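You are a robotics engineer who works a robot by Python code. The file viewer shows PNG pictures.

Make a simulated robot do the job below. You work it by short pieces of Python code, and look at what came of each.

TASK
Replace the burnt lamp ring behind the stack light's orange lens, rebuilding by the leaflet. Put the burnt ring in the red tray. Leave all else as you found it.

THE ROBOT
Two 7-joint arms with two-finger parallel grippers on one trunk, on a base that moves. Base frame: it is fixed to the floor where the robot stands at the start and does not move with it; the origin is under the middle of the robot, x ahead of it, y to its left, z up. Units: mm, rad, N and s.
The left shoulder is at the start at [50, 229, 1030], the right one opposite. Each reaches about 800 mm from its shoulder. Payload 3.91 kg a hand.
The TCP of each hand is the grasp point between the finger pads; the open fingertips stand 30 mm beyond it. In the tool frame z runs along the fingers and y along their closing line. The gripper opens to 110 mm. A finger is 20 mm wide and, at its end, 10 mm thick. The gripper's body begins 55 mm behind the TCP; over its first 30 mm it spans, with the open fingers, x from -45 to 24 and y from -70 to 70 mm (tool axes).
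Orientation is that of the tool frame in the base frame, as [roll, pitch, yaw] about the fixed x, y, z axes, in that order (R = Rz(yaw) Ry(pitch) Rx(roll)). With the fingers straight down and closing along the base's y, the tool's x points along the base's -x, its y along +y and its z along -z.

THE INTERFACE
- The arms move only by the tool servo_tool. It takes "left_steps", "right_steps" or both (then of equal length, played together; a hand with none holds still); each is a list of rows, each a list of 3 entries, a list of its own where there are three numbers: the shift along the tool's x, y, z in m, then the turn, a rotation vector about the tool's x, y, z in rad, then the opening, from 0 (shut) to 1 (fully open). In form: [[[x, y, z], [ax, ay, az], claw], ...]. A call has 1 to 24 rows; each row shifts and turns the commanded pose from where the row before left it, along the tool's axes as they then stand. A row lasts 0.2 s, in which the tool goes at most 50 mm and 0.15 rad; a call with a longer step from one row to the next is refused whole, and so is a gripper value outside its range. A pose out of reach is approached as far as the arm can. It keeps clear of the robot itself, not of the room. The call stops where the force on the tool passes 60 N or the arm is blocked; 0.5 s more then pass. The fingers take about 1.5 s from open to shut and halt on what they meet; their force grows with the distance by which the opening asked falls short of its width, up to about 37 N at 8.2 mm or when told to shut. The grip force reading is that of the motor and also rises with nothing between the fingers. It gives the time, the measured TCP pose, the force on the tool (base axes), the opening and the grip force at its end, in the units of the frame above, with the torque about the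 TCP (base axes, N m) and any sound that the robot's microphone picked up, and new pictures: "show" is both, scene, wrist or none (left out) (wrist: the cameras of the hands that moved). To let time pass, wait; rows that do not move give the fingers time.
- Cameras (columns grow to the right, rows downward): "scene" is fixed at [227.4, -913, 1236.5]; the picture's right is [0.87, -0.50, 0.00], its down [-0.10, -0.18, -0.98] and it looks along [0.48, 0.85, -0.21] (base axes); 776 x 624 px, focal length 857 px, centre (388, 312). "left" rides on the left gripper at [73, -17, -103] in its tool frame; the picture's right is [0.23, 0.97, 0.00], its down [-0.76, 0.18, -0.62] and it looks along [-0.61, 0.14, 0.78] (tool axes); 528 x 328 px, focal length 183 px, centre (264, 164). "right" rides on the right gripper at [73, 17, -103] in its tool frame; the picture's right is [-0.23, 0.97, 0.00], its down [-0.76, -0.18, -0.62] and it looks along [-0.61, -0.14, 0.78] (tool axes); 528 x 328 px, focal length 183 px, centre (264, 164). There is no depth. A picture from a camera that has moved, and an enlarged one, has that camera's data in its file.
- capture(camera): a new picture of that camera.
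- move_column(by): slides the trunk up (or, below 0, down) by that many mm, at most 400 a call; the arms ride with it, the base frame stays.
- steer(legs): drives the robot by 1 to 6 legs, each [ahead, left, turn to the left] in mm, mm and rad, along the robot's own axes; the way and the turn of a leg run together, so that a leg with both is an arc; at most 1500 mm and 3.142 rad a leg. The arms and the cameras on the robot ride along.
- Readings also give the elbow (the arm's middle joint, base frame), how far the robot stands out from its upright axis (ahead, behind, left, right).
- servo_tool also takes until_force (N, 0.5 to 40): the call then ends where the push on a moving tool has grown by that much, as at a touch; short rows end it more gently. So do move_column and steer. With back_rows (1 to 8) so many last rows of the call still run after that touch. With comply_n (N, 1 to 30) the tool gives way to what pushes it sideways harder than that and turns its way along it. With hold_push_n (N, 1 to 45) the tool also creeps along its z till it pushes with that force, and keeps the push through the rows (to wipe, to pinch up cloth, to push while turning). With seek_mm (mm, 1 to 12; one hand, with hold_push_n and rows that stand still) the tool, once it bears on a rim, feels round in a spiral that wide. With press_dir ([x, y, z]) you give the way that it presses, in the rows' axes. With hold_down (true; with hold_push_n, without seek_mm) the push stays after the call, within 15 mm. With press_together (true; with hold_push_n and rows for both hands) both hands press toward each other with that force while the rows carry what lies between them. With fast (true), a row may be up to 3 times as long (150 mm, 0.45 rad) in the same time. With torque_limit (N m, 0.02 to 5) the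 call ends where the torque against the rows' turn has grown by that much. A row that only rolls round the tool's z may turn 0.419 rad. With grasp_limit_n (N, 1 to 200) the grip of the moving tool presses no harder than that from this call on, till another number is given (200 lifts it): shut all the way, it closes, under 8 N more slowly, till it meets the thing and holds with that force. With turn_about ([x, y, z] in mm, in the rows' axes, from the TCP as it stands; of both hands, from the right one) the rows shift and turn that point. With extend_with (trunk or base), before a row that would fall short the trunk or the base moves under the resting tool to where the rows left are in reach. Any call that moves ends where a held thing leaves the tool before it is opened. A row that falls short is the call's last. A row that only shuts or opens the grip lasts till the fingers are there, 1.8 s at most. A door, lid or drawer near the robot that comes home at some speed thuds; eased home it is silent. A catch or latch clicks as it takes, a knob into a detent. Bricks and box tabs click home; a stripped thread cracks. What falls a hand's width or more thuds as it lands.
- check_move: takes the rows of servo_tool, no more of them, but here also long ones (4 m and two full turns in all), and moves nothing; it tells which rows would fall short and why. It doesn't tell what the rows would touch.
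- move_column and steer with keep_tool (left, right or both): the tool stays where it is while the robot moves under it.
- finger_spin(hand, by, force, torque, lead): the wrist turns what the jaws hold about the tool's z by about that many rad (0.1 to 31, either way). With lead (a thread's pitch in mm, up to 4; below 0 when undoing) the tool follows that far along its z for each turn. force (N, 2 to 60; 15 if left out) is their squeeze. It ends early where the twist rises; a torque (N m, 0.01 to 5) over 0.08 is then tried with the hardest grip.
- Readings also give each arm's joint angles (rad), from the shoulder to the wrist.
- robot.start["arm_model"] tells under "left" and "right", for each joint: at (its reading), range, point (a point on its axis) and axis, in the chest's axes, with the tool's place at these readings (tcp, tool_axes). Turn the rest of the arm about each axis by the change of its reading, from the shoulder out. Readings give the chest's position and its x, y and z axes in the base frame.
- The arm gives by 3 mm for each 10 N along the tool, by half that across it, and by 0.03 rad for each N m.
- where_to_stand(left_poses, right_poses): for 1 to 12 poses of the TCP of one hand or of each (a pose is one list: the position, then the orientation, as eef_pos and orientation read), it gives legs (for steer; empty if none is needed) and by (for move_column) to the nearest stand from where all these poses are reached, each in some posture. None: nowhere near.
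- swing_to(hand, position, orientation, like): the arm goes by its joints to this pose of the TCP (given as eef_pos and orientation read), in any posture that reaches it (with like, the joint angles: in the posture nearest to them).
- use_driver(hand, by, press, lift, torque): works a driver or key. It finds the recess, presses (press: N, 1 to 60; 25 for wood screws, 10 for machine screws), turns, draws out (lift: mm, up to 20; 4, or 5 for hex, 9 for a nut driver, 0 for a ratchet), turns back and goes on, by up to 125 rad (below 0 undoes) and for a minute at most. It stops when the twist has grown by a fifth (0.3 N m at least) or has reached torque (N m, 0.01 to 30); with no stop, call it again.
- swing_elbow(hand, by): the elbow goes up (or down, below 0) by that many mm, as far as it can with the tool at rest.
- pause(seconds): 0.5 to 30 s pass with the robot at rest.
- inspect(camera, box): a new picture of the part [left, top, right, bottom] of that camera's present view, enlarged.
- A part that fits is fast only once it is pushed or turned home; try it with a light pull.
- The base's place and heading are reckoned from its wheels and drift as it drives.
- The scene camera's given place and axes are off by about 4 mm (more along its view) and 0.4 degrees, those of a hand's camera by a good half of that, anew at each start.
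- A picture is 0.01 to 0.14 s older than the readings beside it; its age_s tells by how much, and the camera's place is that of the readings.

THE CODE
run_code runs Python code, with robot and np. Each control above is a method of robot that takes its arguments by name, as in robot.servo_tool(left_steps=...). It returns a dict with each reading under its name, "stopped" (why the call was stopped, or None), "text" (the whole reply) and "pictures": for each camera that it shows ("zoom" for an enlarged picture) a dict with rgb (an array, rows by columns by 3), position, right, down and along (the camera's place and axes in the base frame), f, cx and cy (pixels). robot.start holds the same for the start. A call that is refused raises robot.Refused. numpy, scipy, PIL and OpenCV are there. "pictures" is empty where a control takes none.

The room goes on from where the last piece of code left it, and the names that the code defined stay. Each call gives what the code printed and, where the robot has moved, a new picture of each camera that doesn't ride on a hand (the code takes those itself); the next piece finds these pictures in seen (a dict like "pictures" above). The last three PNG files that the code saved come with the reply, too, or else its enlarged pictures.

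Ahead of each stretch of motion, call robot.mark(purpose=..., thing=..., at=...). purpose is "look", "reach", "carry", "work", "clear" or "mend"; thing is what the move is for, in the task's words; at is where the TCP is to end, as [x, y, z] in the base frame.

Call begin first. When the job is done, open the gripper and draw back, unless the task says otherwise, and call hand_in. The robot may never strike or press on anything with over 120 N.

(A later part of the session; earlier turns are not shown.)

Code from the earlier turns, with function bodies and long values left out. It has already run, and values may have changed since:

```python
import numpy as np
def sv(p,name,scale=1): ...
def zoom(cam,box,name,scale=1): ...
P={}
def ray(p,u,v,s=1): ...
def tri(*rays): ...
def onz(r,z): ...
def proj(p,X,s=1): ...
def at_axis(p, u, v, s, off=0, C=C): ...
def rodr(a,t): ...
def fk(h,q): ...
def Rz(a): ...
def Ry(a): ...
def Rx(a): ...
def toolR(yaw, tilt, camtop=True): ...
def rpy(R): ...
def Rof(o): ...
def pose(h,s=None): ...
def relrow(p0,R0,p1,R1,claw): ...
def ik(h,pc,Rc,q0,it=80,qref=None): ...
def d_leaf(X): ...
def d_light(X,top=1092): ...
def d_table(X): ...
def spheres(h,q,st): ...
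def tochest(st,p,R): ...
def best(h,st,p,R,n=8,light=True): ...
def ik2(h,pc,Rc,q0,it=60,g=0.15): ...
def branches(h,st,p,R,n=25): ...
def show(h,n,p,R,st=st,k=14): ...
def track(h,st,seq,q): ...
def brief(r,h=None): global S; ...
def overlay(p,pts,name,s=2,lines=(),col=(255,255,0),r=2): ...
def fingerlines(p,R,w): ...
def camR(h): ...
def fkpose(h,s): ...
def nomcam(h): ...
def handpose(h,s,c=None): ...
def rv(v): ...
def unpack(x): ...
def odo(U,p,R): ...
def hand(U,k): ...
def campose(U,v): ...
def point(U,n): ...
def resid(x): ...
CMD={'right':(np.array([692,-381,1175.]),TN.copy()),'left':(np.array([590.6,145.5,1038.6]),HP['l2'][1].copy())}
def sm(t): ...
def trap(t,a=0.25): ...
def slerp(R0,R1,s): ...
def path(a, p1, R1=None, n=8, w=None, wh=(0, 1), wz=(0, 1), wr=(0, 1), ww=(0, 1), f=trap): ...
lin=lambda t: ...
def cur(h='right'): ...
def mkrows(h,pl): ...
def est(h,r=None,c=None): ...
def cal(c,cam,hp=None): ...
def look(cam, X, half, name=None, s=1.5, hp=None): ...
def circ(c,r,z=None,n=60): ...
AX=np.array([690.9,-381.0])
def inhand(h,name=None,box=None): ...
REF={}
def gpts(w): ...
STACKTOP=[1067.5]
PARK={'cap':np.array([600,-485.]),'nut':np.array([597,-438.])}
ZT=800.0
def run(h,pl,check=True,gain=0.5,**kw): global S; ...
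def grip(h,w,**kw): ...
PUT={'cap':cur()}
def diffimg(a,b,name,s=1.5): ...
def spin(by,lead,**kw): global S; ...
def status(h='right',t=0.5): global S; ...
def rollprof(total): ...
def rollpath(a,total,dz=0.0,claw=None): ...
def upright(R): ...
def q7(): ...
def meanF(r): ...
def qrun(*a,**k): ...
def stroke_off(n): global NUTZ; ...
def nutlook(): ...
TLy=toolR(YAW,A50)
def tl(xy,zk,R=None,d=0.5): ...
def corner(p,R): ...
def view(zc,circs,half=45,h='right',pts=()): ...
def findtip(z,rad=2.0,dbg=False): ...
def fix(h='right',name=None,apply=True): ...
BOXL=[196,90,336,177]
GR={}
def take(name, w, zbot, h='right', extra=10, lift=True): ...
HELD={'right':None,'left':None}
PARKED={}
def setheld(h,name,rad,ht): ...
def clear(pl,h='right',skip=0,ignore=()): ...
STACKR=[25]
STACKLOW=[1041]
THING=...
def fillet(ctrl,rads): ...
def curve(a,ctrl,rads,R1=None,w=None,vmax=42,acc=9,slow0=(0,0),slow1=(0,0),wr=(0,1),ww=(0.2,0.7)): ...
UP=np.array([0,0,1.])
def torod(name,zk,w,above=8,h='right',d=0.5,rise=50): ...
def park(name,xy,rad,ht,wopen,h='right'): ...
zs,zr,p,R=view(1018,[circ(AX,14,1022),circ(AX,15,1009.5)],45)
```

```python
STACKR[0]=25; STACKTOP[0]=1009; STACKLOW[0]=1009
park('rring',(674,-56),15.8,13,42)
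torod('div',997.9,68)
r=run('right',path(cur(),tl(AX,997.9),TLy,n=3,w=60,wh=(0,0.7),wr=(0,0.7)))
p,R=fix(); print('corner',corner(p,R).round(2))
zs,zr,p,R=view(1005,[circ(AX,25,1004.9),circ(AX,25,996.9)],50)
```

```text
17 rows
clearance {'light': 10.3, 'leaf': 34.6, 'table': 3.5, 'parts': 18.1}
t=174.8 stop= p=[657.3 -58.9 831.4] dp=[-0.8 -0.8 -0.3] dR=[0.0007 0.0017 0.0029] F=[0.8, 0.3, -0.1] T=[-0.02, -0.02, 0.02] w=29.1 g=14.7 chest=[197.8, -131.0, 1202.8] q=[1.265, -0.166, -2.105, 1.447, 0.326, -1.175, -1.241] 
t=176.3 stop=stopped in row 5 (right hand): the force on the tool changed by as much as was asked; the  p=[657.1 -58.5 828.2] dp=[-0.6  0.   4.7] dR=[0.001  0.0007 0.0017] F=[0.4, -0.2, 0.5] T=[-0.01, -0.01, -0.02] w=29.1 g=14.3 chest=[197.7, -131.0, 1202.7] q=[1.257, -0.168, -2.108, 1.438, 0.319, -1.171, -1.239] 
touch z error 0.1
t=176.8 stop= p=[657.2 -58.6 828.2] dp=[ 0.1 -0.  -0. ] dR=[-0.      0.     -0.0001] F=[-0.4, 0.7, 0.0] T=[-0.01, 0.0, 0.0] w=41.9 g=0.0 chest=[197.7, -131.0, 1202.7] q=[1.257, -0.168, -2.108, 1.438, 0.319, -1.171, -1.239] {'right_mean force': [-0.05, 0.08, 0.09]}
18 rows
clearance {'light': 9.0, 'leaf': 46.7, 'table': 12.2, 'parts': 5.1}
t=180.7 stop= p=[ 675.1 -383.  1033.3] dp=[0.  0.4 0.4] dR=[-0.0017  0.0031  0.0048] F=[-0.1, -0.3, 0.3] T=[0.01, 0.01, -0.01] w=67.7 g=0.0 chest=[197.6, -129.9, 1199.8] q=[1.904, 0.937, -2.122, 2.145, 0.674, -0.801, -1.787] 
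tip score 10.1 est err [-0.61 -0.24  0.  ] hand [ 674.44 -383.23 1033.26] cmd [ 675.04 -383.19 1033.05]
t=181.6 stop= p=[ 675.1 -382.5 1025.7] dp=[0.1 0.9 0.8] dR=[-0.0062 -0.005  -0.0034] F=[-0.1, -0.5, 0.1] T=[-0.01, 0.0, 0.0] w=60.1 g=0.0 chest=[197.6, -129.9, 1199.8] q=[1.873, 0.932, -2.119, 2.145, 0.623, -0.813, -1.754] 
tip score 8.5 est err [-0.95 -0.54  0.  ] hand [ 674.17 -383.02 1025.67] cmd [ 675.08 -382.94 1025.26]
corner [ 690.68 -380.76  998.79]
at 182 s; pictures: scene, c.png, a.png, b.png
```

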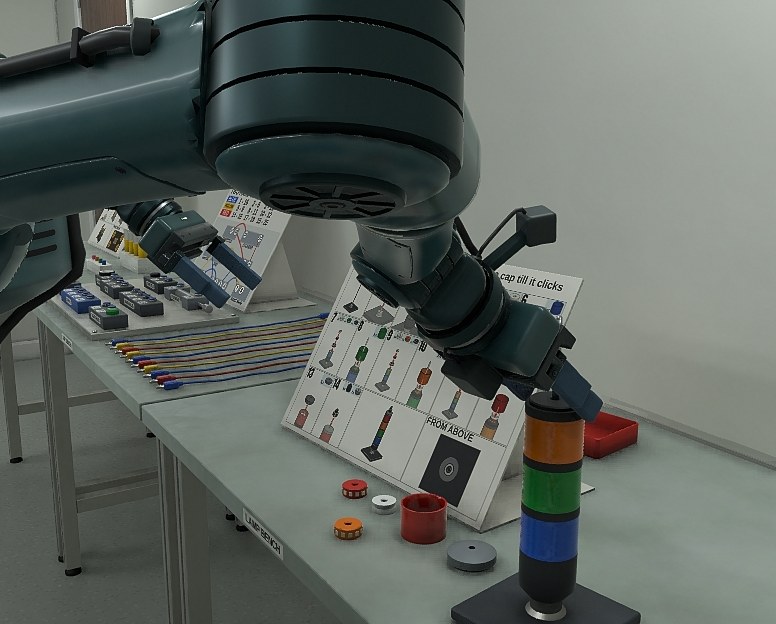

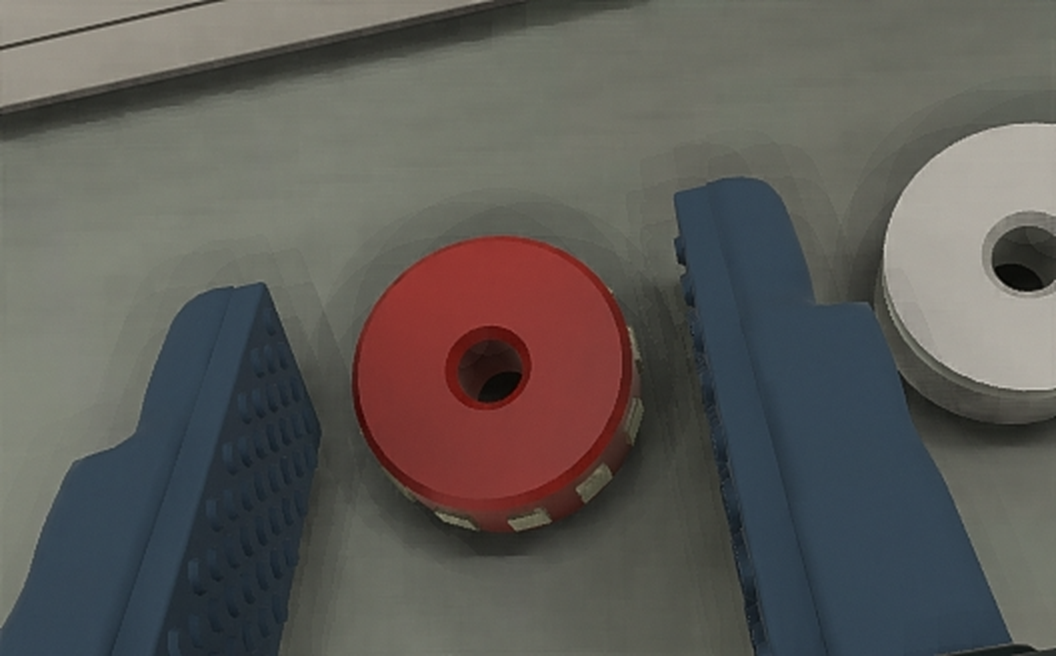

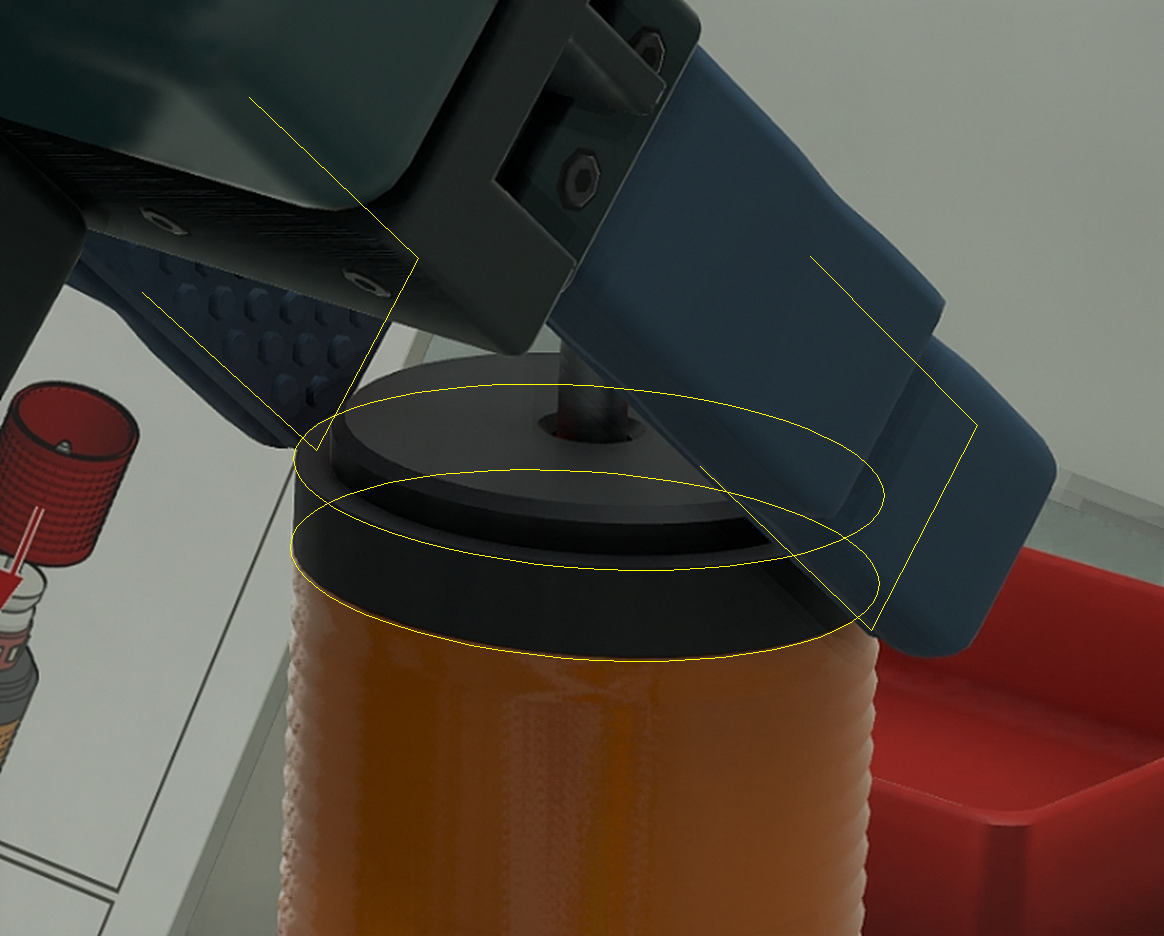

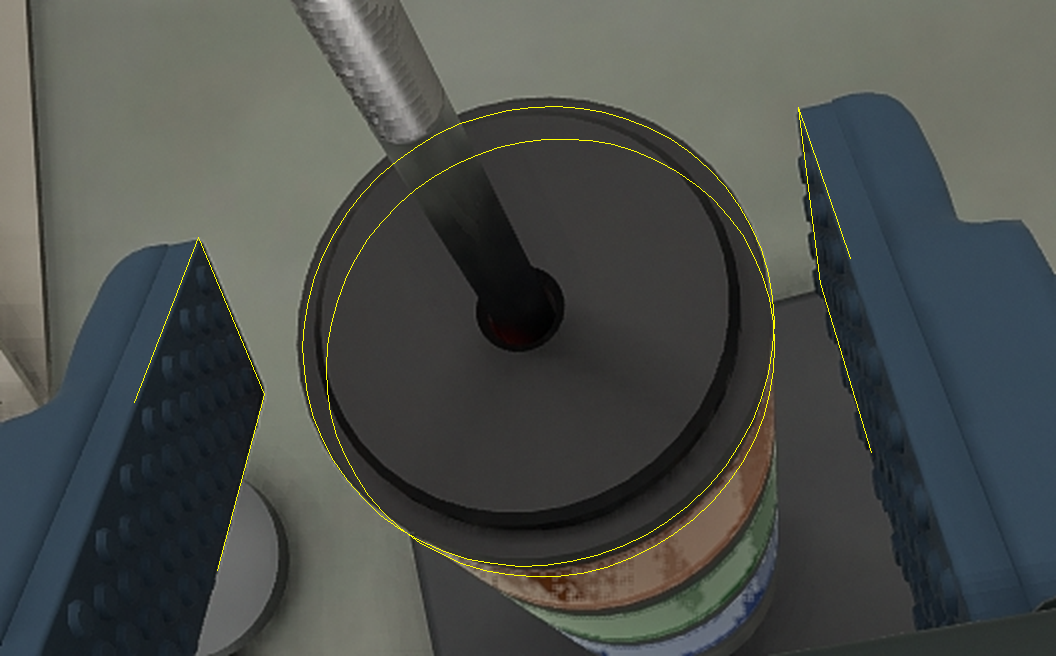

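```python
robot.mark(purpose='carry',thing='divider',at=list(map(float,tl(AX,1096))))
zs=take('div',44.5,993.0)
```

```text
t=182.6 stop= p=[ 674.9 -383.2 1025.3] dp=[ 0.7 -0.2  0. ] dR=[-0.0008  0.0037 -0.0032] F=[0.6, 0.3, -0.1] T=[0.01, -0.06, 0.0] w=48.9 g=17.5 chest=[197.5, -129.9, 1199.8] q=[1.876, 0.932, -2.121, 2.143, 0.635, -0.81, -1.759] {'right_mean force': [0.29, 0.07, 0.12]}
tip score 9.1 est err [-0.16  0.16  0.  ] hand [ 674.75 -383.05 1025.3 ] cmd [ 674.54 -383.11 1025.28]
t=185.8 stop= p=[ 674.8 -384.2 1124. ] dp=[ 0.3 -1.1  1. ] dR=[0.0004 0.0003 0.0008] F=[-0.4, 0.2, 0.0] T=[-0.02, 0.0, -0.03] w=48.9 g=17.7 chest=[198.2, -132.5, 1203.2] q=[2.135, 0.949, -2.073, 2.15, 1.021, -0.86, -1.976]
at 186 s; pictures: scene, b.png, a.png
```

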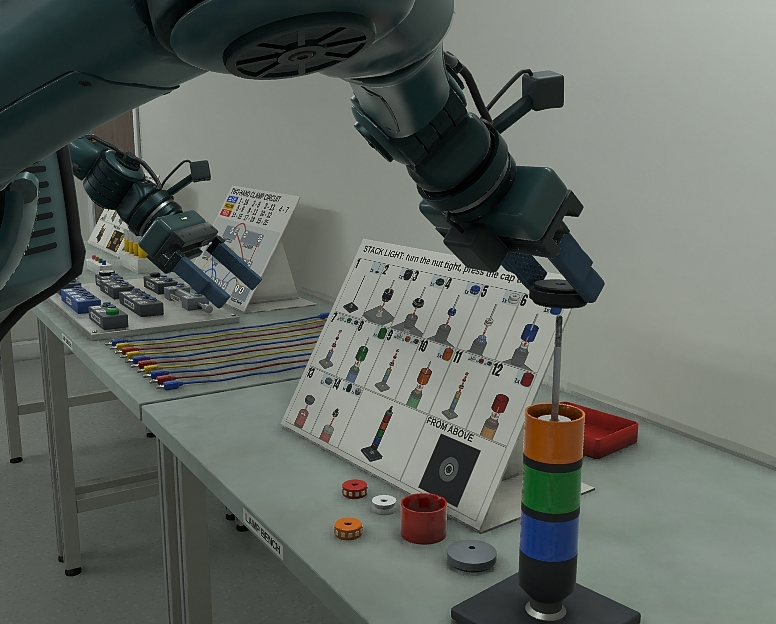

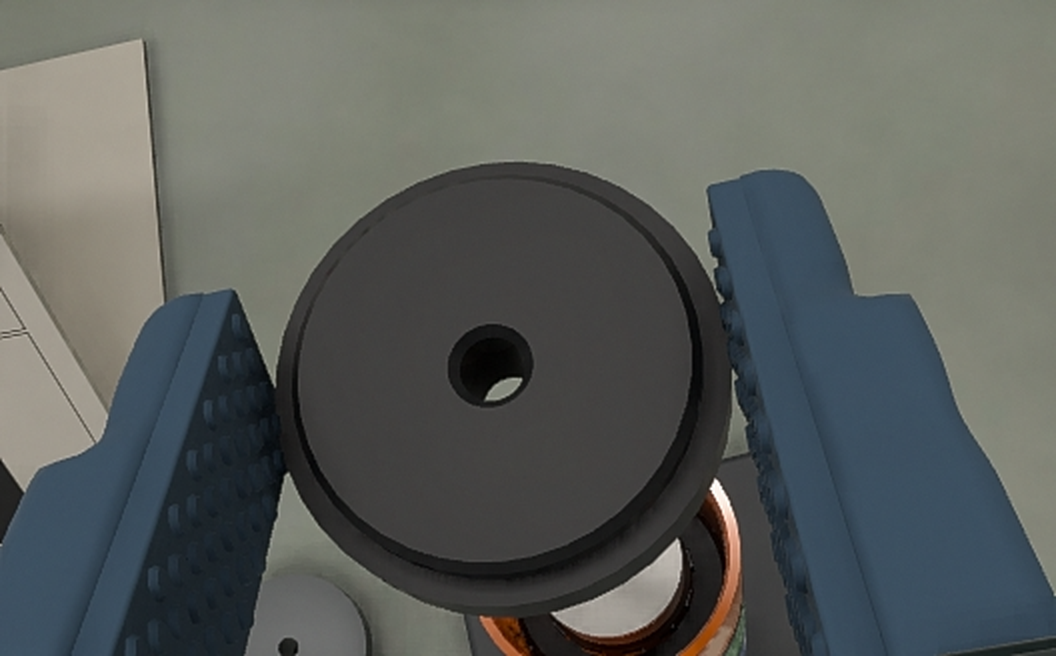

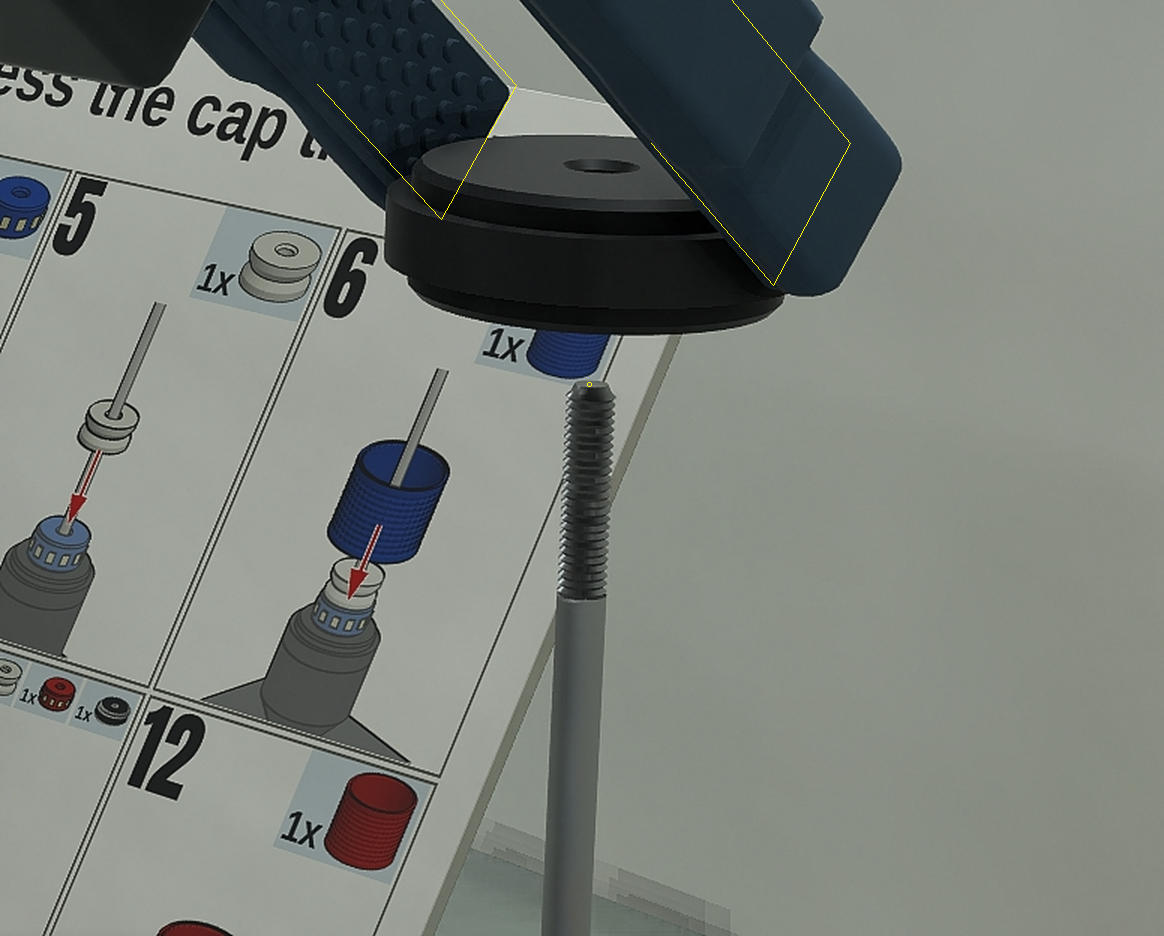

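```python
STACKTOP[0]=997; STACKLOW[0]=997
park('div',(610,-73),25,16,62)
torod('olens',972,68)
r=run('right',path(cur(),tl(AX,972),TLy,n=3,w=60,wh=(0,0.7),wr=(0,0.7)))
p,R=fix(); print('corner',corner(p,R).round(2))
zs,zr,p,R=view(985,[circ(AX,25,997),circ(AX,25,961)],55)
```

```text
17 rows
clearance {'light': 10.3, 'leaf': 91.2, 'table': 3.4, 'parts': 20.8}
t=189.5 stop= p=[594.4 -76.2 836.1] dp=[ 0.6 -1.2  0.2] dR=[ 0.0026 -0.005   0.0028] F=[0.0, 0.2, -0.1] T=[-0.02, -0.03, -0.02] w=48.9 g=17.8 chest=[198.1, -132.5, 1202.9] q=[1.29, -0.138, -2.175, 1.693, 0.283, -1.354, -1.1] 
t=190.8 stop=stopped in row 4 (right hand): the force on the tool changed by as much as was asked; the  p=[593.9 -75.7 832. ] dp=[-0.3 -0.   4. ] dR=[ 0.0009 -0.0007  0.0011] F=[-0.2, -0.6, 0.1] T=[0.0, -0.02, 0.02] w=48.9 g=17.7 chest=[198.1, -132.5, 1202.8] q=[1.281, -0.14, -2.18, 1.684, 0.279, -1.351, -1.098] 
touch z error -0.3
t=191.4 stop= p=[593.9 -75.8 831.9] dp=[ 0.1 -0.1 -0. ] dR=[-0.      0.0001 -0.0004] F=[0.1, 0.1, -0.2] T=[0.02, 0.0, 0.02] w=62.1 g=0.0 chest=[198.1, -132.5, 1202.9] q=[1.281, -0.14, -2.18, 1.684, 0.279, -1.351, -1.098] {'right_mean force': [0.25, 0.3, 0.15]}
17 rows
clearance {'light': 9.0, 'leaf': 107.3, 'table': 15.9, 'parts': 5.8}
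t=195.2 stop= p=[ 676.  -381.3 1008.1] dp=[1.  2.1 1.1] dR=[-0.0076  0.0005 -0.002 ] F=[0.9, -0.4, -0.9] T=[-0.03, 0.0, 0.0] w=68.0 g=0.1 chest=[198.8, -131.4, 1204.1] q=[1.812, 0.916, -2.121, 2.126, 0.553, -0.808, -1.716] 
tip score 6.7 est err [-1.43 -0.19  0.  ] hand [ 674.58 -381.53 1008.09] cmd [ 675.52 -382.37 1007.52]
t=196.1 stop= p=[ 676.2 -384.7  999.4] dp=[ 1.2 -1.3  0.4] dR=[-0.0004  0.0015 -0.0015] F=[0.2, -0.3, 0.1] T=[-0.02, 0.01, 0.02] w=59.8 g=0.0 chest=[198.8, -131.4, 1204.1] q=[1.789, 0.923, -2.122, 2.115, 0.527, -0.789, -1.707] 
tip score 5.4 est err [-1.46 -0.12  0.  ] hand [ 674.74 -384.87  999.36] cmd [ 675.61 -384.07  999.15]
corner [ 691.07 -382.43  972.39]
at 196 s; pictures: scene, c.png, a.png, b.png
```

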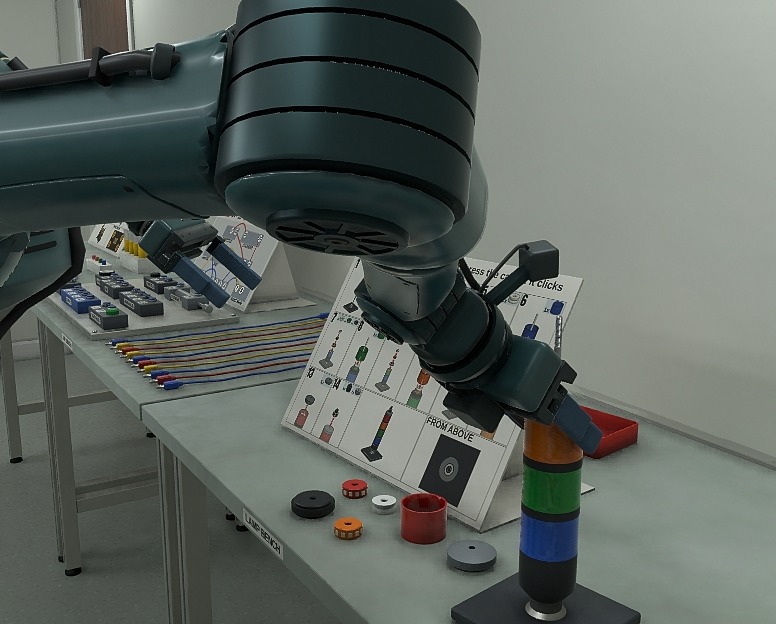

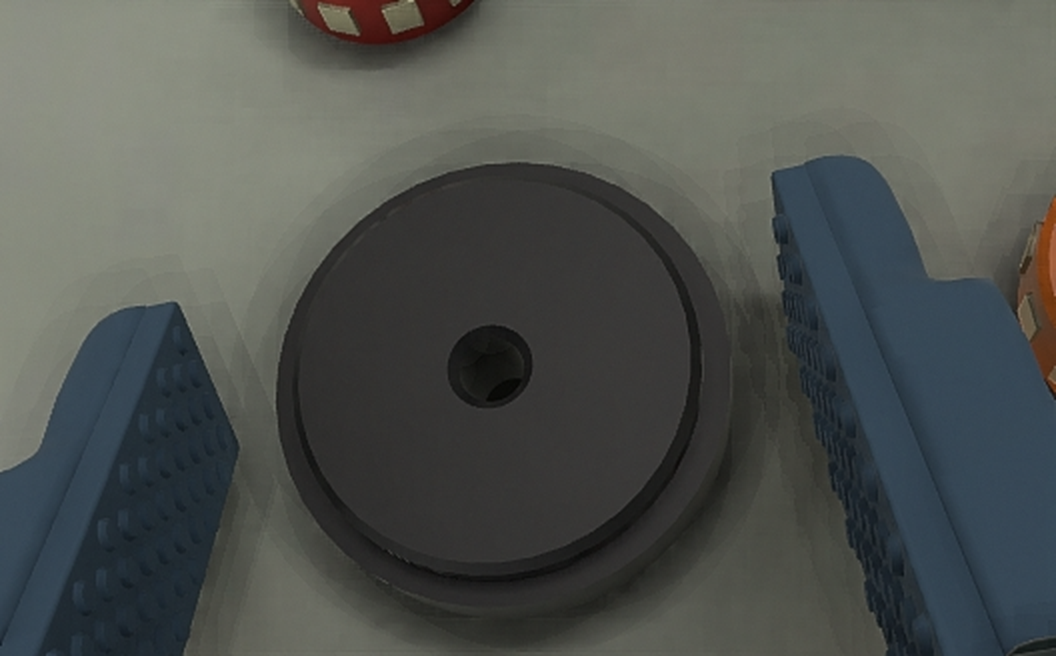

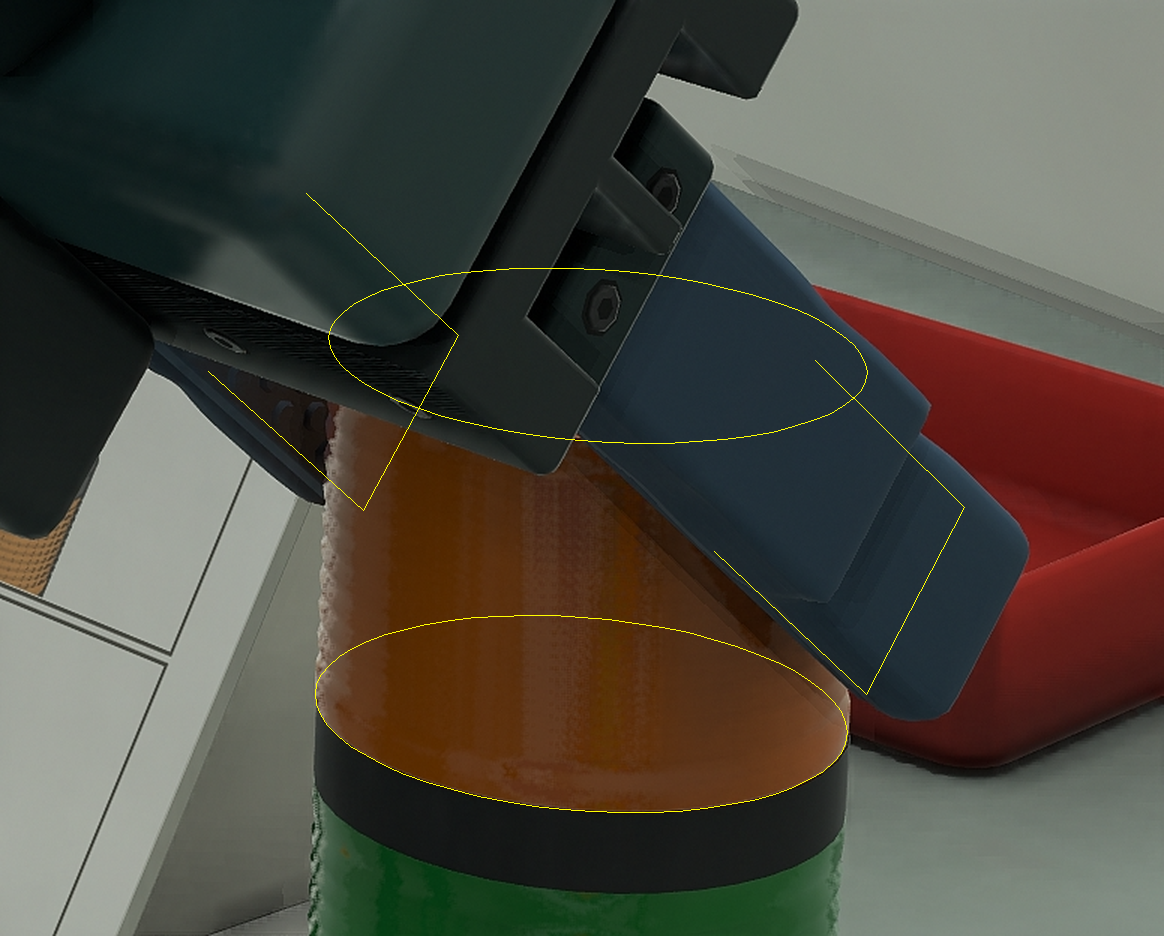

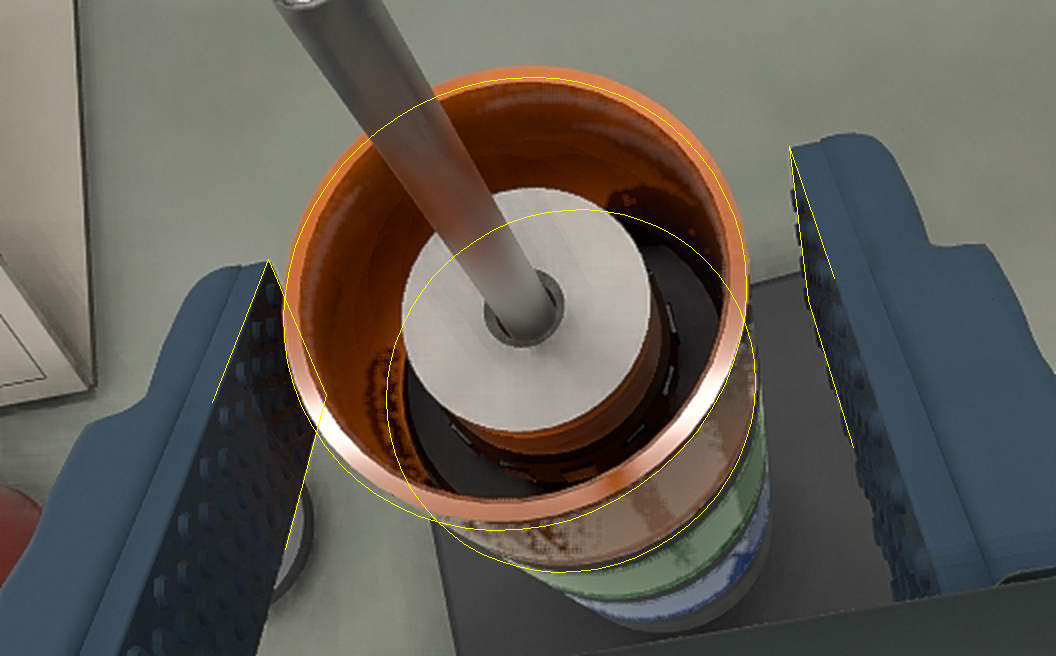

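```python
robot.mark(purpose='carry',thing='orange lens',at=list(map(float,tl(AX,1102))))
a=cur(); r=run('right',[(np.r_[tl(AX,972)[:2],a[0][2]],a[1],56/110)],gain=0)
zs=take('olens',45.5,961.0)
zs=look('scene',[*AX,978],45); overlay(zs,[],'c.png',1.5,[circ(AX,25,961),circ(AX,14,978.1),circ(AX,14,990.1)])
```

```text
t=196.7 stop= p=[ 675.7 -383.   999.6] dp=[0.7 0.4 0.5] dR=[ 0.0007  0.0005 -0.0025] F=[-0.2, 0.3, 0.2] T=[-0.03, 0.03, 0.04] w=56.1 g=0.1 chest=[198.7, -131.4, 1204.1] q=[1.787, 0.922, -2.121, 2.117, 0.525, -0.794, -1.703] 
t=197.5 stop= p=[ 676.3 -382.8  999. ] dp=[ 1.3  0.6 -0.1] dR=[ 0.0012  0.0008 -0.0016] F=[-0.4, 0.2, 0.4] T=[-0.02, -0.03, -0.02] w=49.1 g=14.5 chest=[198.7, -131.4, 1204.1] q=[1.785, 0.918, -2.119, 2.115, 0.525, -0.794, -1.702] {'right_mean force': [0.01, 0.32, 0.23]}
tip score 5.2 est err [-1.45  0.3   0.  ] hand [ 674.89 -382.46  999.03] cmd [ 675.68 -383.08  999.09]
t=201.4 stop= p=[ 675.9 -382.9 1129.7] dp=[0.2 0.2 0.9] dR=[ 0.0007  0.001  -0.0017] F=[0.6, 0.6, -0.4] T=[0.03, -0.03, -0.02] w=49.1 g=14.4 chest=[198.6, -131.5, 1202.3] q=[2.152, 0.946, -2.072, 2.142, 1.054, -0.859, -1.991]
at 201 s; pictures: scene, b.png, a.png, c.png
```

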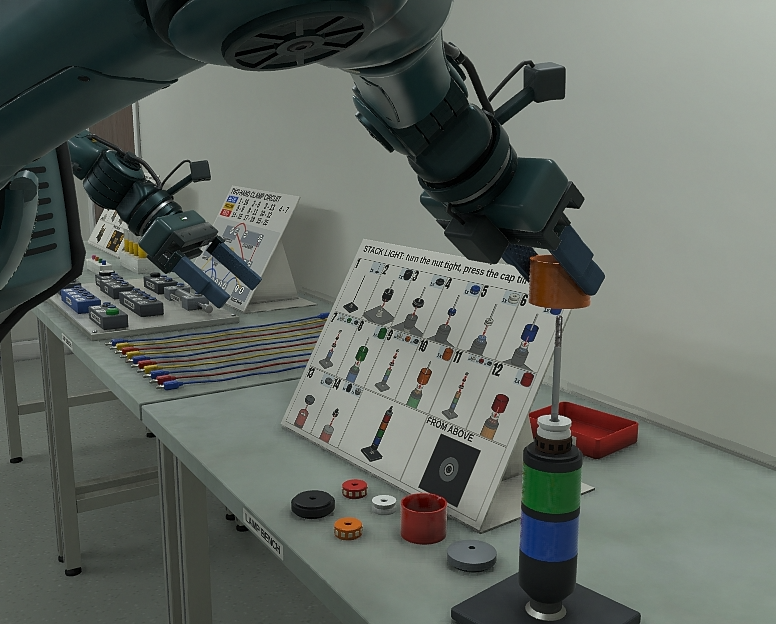

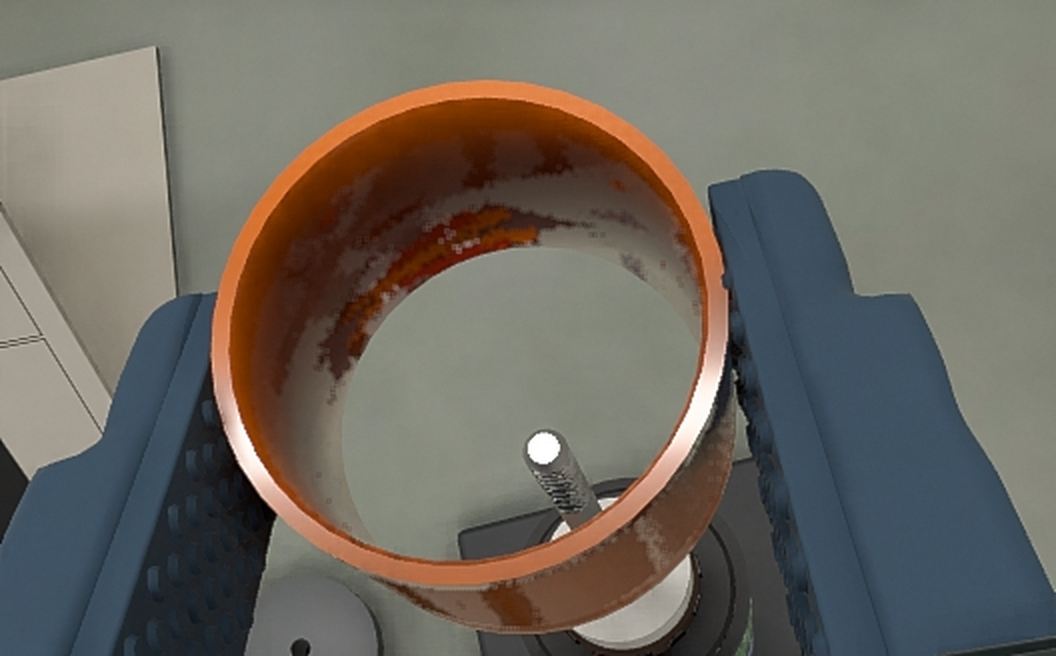

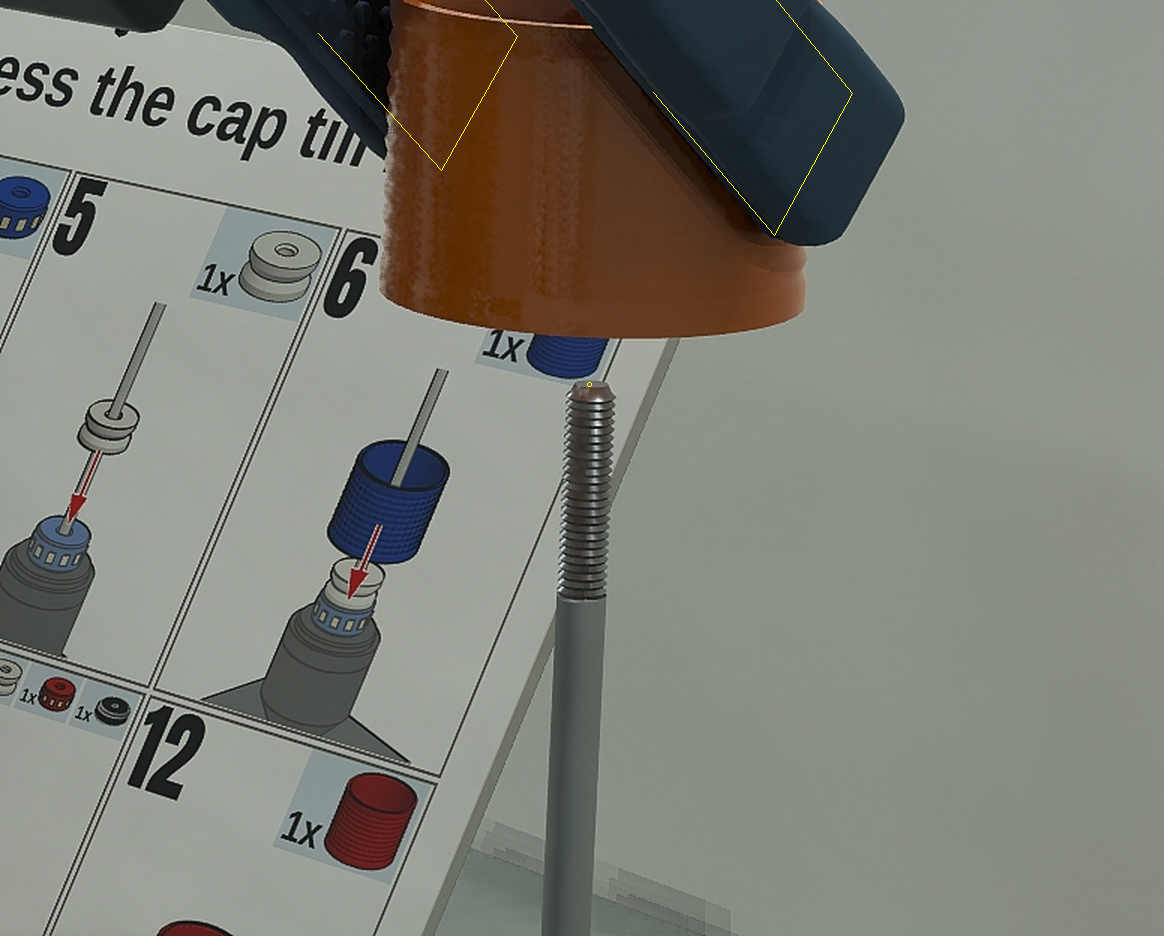

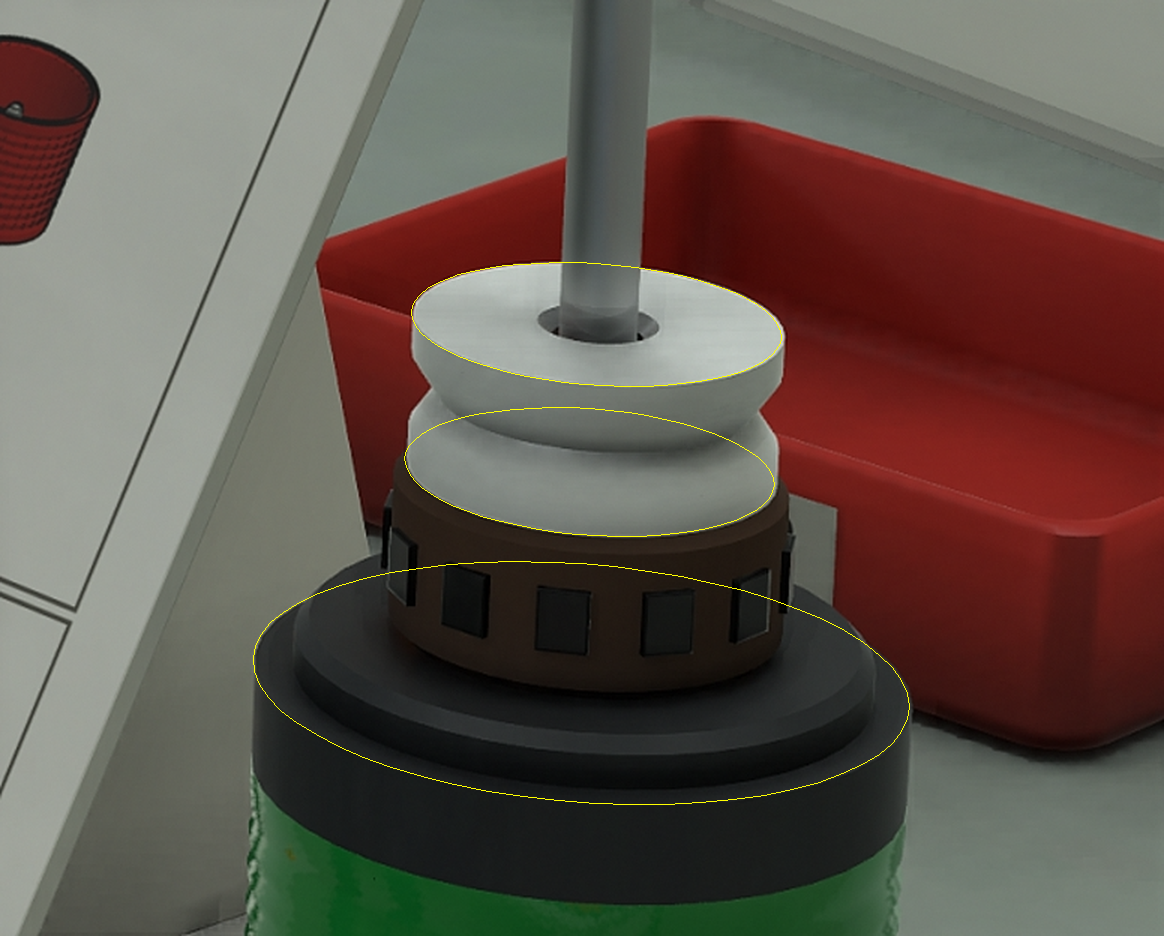

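```python
P['tray1']=zs
STACKR[0]=15.8; STACKTOP[0]=990.1; STACKLOW[0]=965.1
park('olens',(608,-276),25,36,62)
torod('sp2',978.4,48,d=0.3,rise=60)
r=run('right',path(cur(),tl(AX,978.4,d=0.3),TLy,n=3,w=38,wh=(0,0.7),wr=(0,0.7)))
p,R=fix(); print('corner',corner(p,R).round(2))
zs,zr,p,R=view(984,[circ(AX,14,990.1),circ(AX,14,978.1)],45)
```

```text
15 rows
clearance {'light': 10.3, 'leaf': 130.7, 'table': 3.5, 'parts': 43.8}
t=204.8 stop= p=[ 591.8 -277.5  842. ] dp=[-0.2 -0.   0.4] dR=[-0.0012 -0.0004  0.0044] F=[0.2, 0.0, -1.2] T=[0.01, -0.02, 0.01] w=49.1 g=14.9 chest=[197.8, -131.1, 1204.0] q=[1.292, 0.572, -2.185, 2.08, -0.052, -1.166, -1.248] 
t=206.3 stop=stopped in row 5 (right hand): the force on the tool changed by as much as was asked; the  p=[ 591.9 -277.6  837.9] dp=[-0.1 -0.1  4.2] dR=[0.0009 0.0023 0.0039] F=[0.7, 0.4, -0.5] T=[0.0, -0.03, -0.02] w=49.1 g=15.1 chest=[197.7, -131.1, 1204.0] q=[1.281, 0.571, -2.187, 2.07, -0.061, -1.161, -1.244] 
touch z error -0.1
t=206.9 stop= p=[ 592.3 -278.   837.6] dp=[ 0.5 -0.4 -0.3] dR=[-0.0002  0.0007  0.0002] F=[-0.1, -0.1, -0.4] T=[0.0, -0.02, 0.01] w=62.2 g=0.1 chest=[197.7, -131.1, 1204.0] q=[1.283, 0.571, -2.187, 2.066, -0.059, -1.157, -1.244] {'right_mean force': [0.04, -0.07, 0.39]}
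13 rows
clearance {'light': 8.2, 'leaf': 139.9, 'table': 21.2, 'parts': 5.3}
t=209.9 stop= p=[ 674.6 -382.4 1013.3] dp=[-0.2  1.1 -0. ] dR=[ 0.0009  0.0024 -0.0018] F=[-0.1, -0.4, 0.1] T=[-0.02, 0.0, 0.0] w=48.5 g=0.1 chest=[197.9, -130.2, 1199.9] q=[1.845, 0.929, -2.128, 2.136, 0.588, -0.799, -1.731] 
tip score 6.8 est err [-0.8  -0.55  0.  ] hand [ 673.84 -382.92 1013.33] cmd [ 674.73 -382.9  1013.34]
t=210.8 stop= p=[ 675.3 -382.9 1004.9] dp=[ 0.5  0.6 -0.4] dR=[-0.0033 -0.0069 -0.0011] F=[-0.7, 0.3, 0.3] T=[0.01, -0.01, -0.01] w=37.8 g=0.0 chest=[197.8, -130.2, 1199.9] q=[1.817, 0.927, -2.126, 2.131, 0.541, -0.799, -1.712] 
tip score 5.8 est err [-1.08 -0.93  0.  ] hand [ 674.25 -383.8  1004.93] cmd [ 675.08 -383.15 1005.14]
corner [ 690.81 -381.43  978.1 ]
at 211 s; pictures: scene, c.png, a.png, b.png
```

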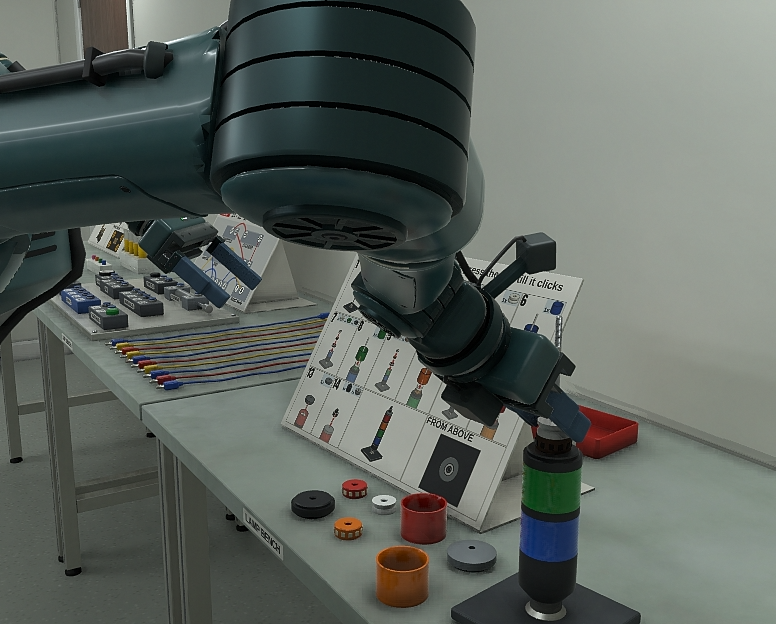

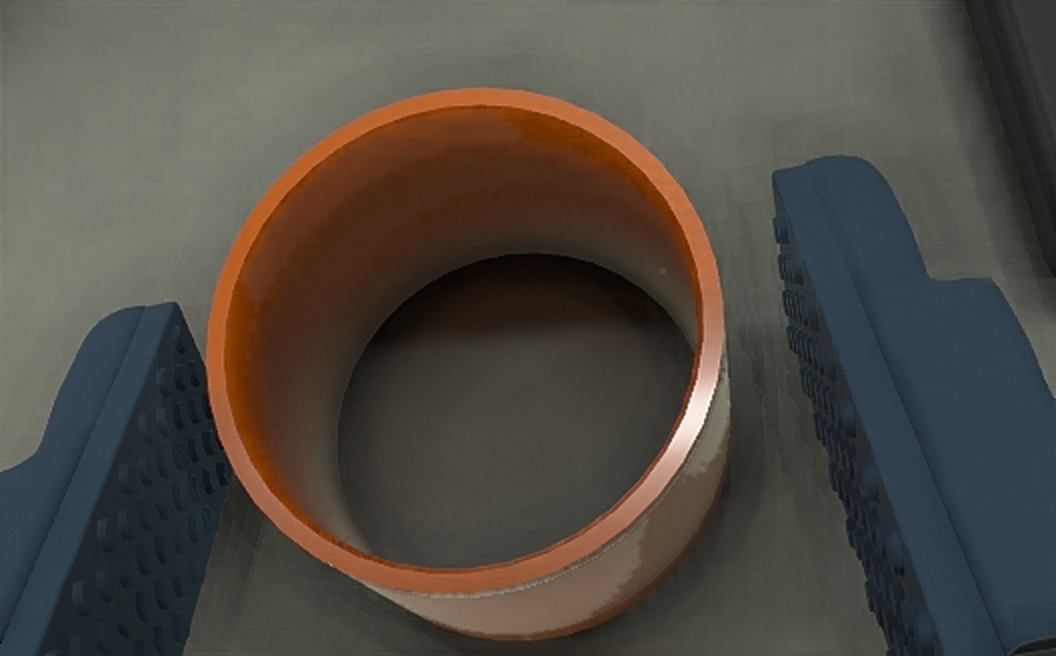

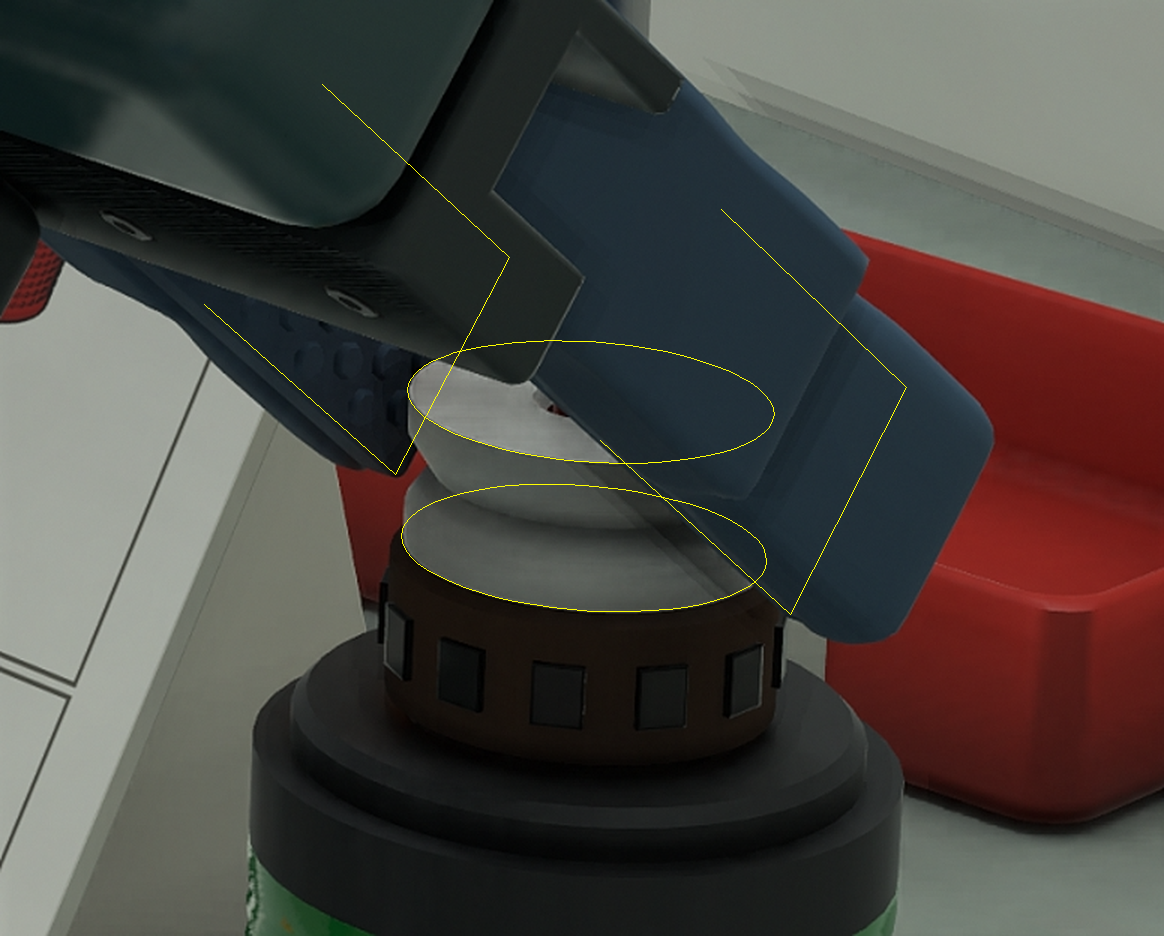

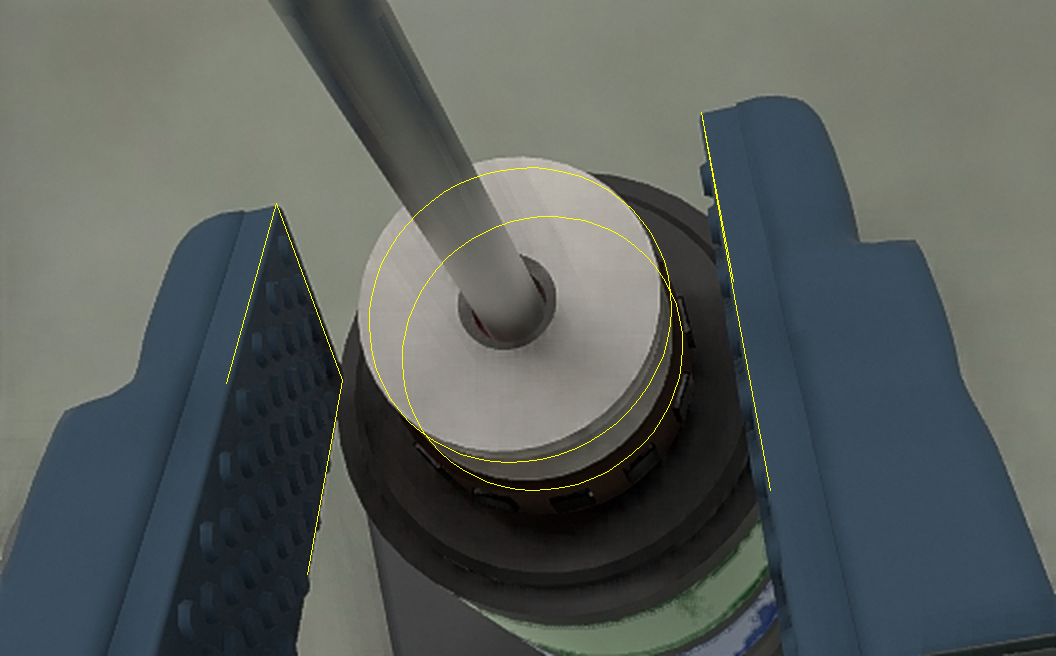

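```python
robot.mark(purpose='carry',thing='spacer',at=list(map(float,tl(AX,1091))))
a=cur(); r=run('right',[(a[0]+[0.2,0.3,0.9],a[1],34/110)],gain=0)
zs=take('sp2',23.5,978.1)
print(corner(GR['sp2']['p'],GR['sp2']['R']))
```

```text
t=211.5 stop= p=[ 675.6 -383.7 1006. ] dp=[ 1.1 -0.2 -0. ] dR=[-0.0014 -0.0033 -0.0017] F=[-0.1, 0.1, 0.6] T=[-0.01, 0.0, -0.02] w=33.6 g=0.0 chest=[197.8, -130.2, 1199.9] q=[1.819, 0.929, -2.126, 2.131, 0.546, -0.799, -1.714] 
t=212.3 stop= p=[ 675.6 -383.7 1006. ] dp=[ 1.1 -0.2 -0. ] dR=[-0.0014 -0.0033 -0.0018] F=[0.2, 0.0, -0.2] T=[0.05, 0.03, -0.01] w=26.9 g=14.6 chest=[197.8, -130.2, 1199.9] q=[1.819, 0.929, -2.126, 2.131, 0.546, -0.799, -1.714] {'right_mean force': [0.25, 0.32, 0.07]}
tip score 5.7 est err [-1.22  0.09  0.  ] hand [ 674.34 -383.61 1006.02] cmd [ 675.01 -383.6  1006.03]
t=215.9 stop= p=[ 674.6 -382.4 1118.4] dp=[-0.4  1.2 -0.2] dR=[-0.0015 -0.0012  0.    ] F=[-0.3, -0.4, -0.5] T=[0.0, -0.02, 0.03] w=26.9 g=15.3 chest=[197.7, -129.7, 1203.3] q=[2.122, 0.949, -2.082, 2.155, 0.988, -0.852, -1.957] 
[ 690.89636677 -381.25421817  979.1823968 ]
at 216 s; pictures: scene, b.png, a.png
```

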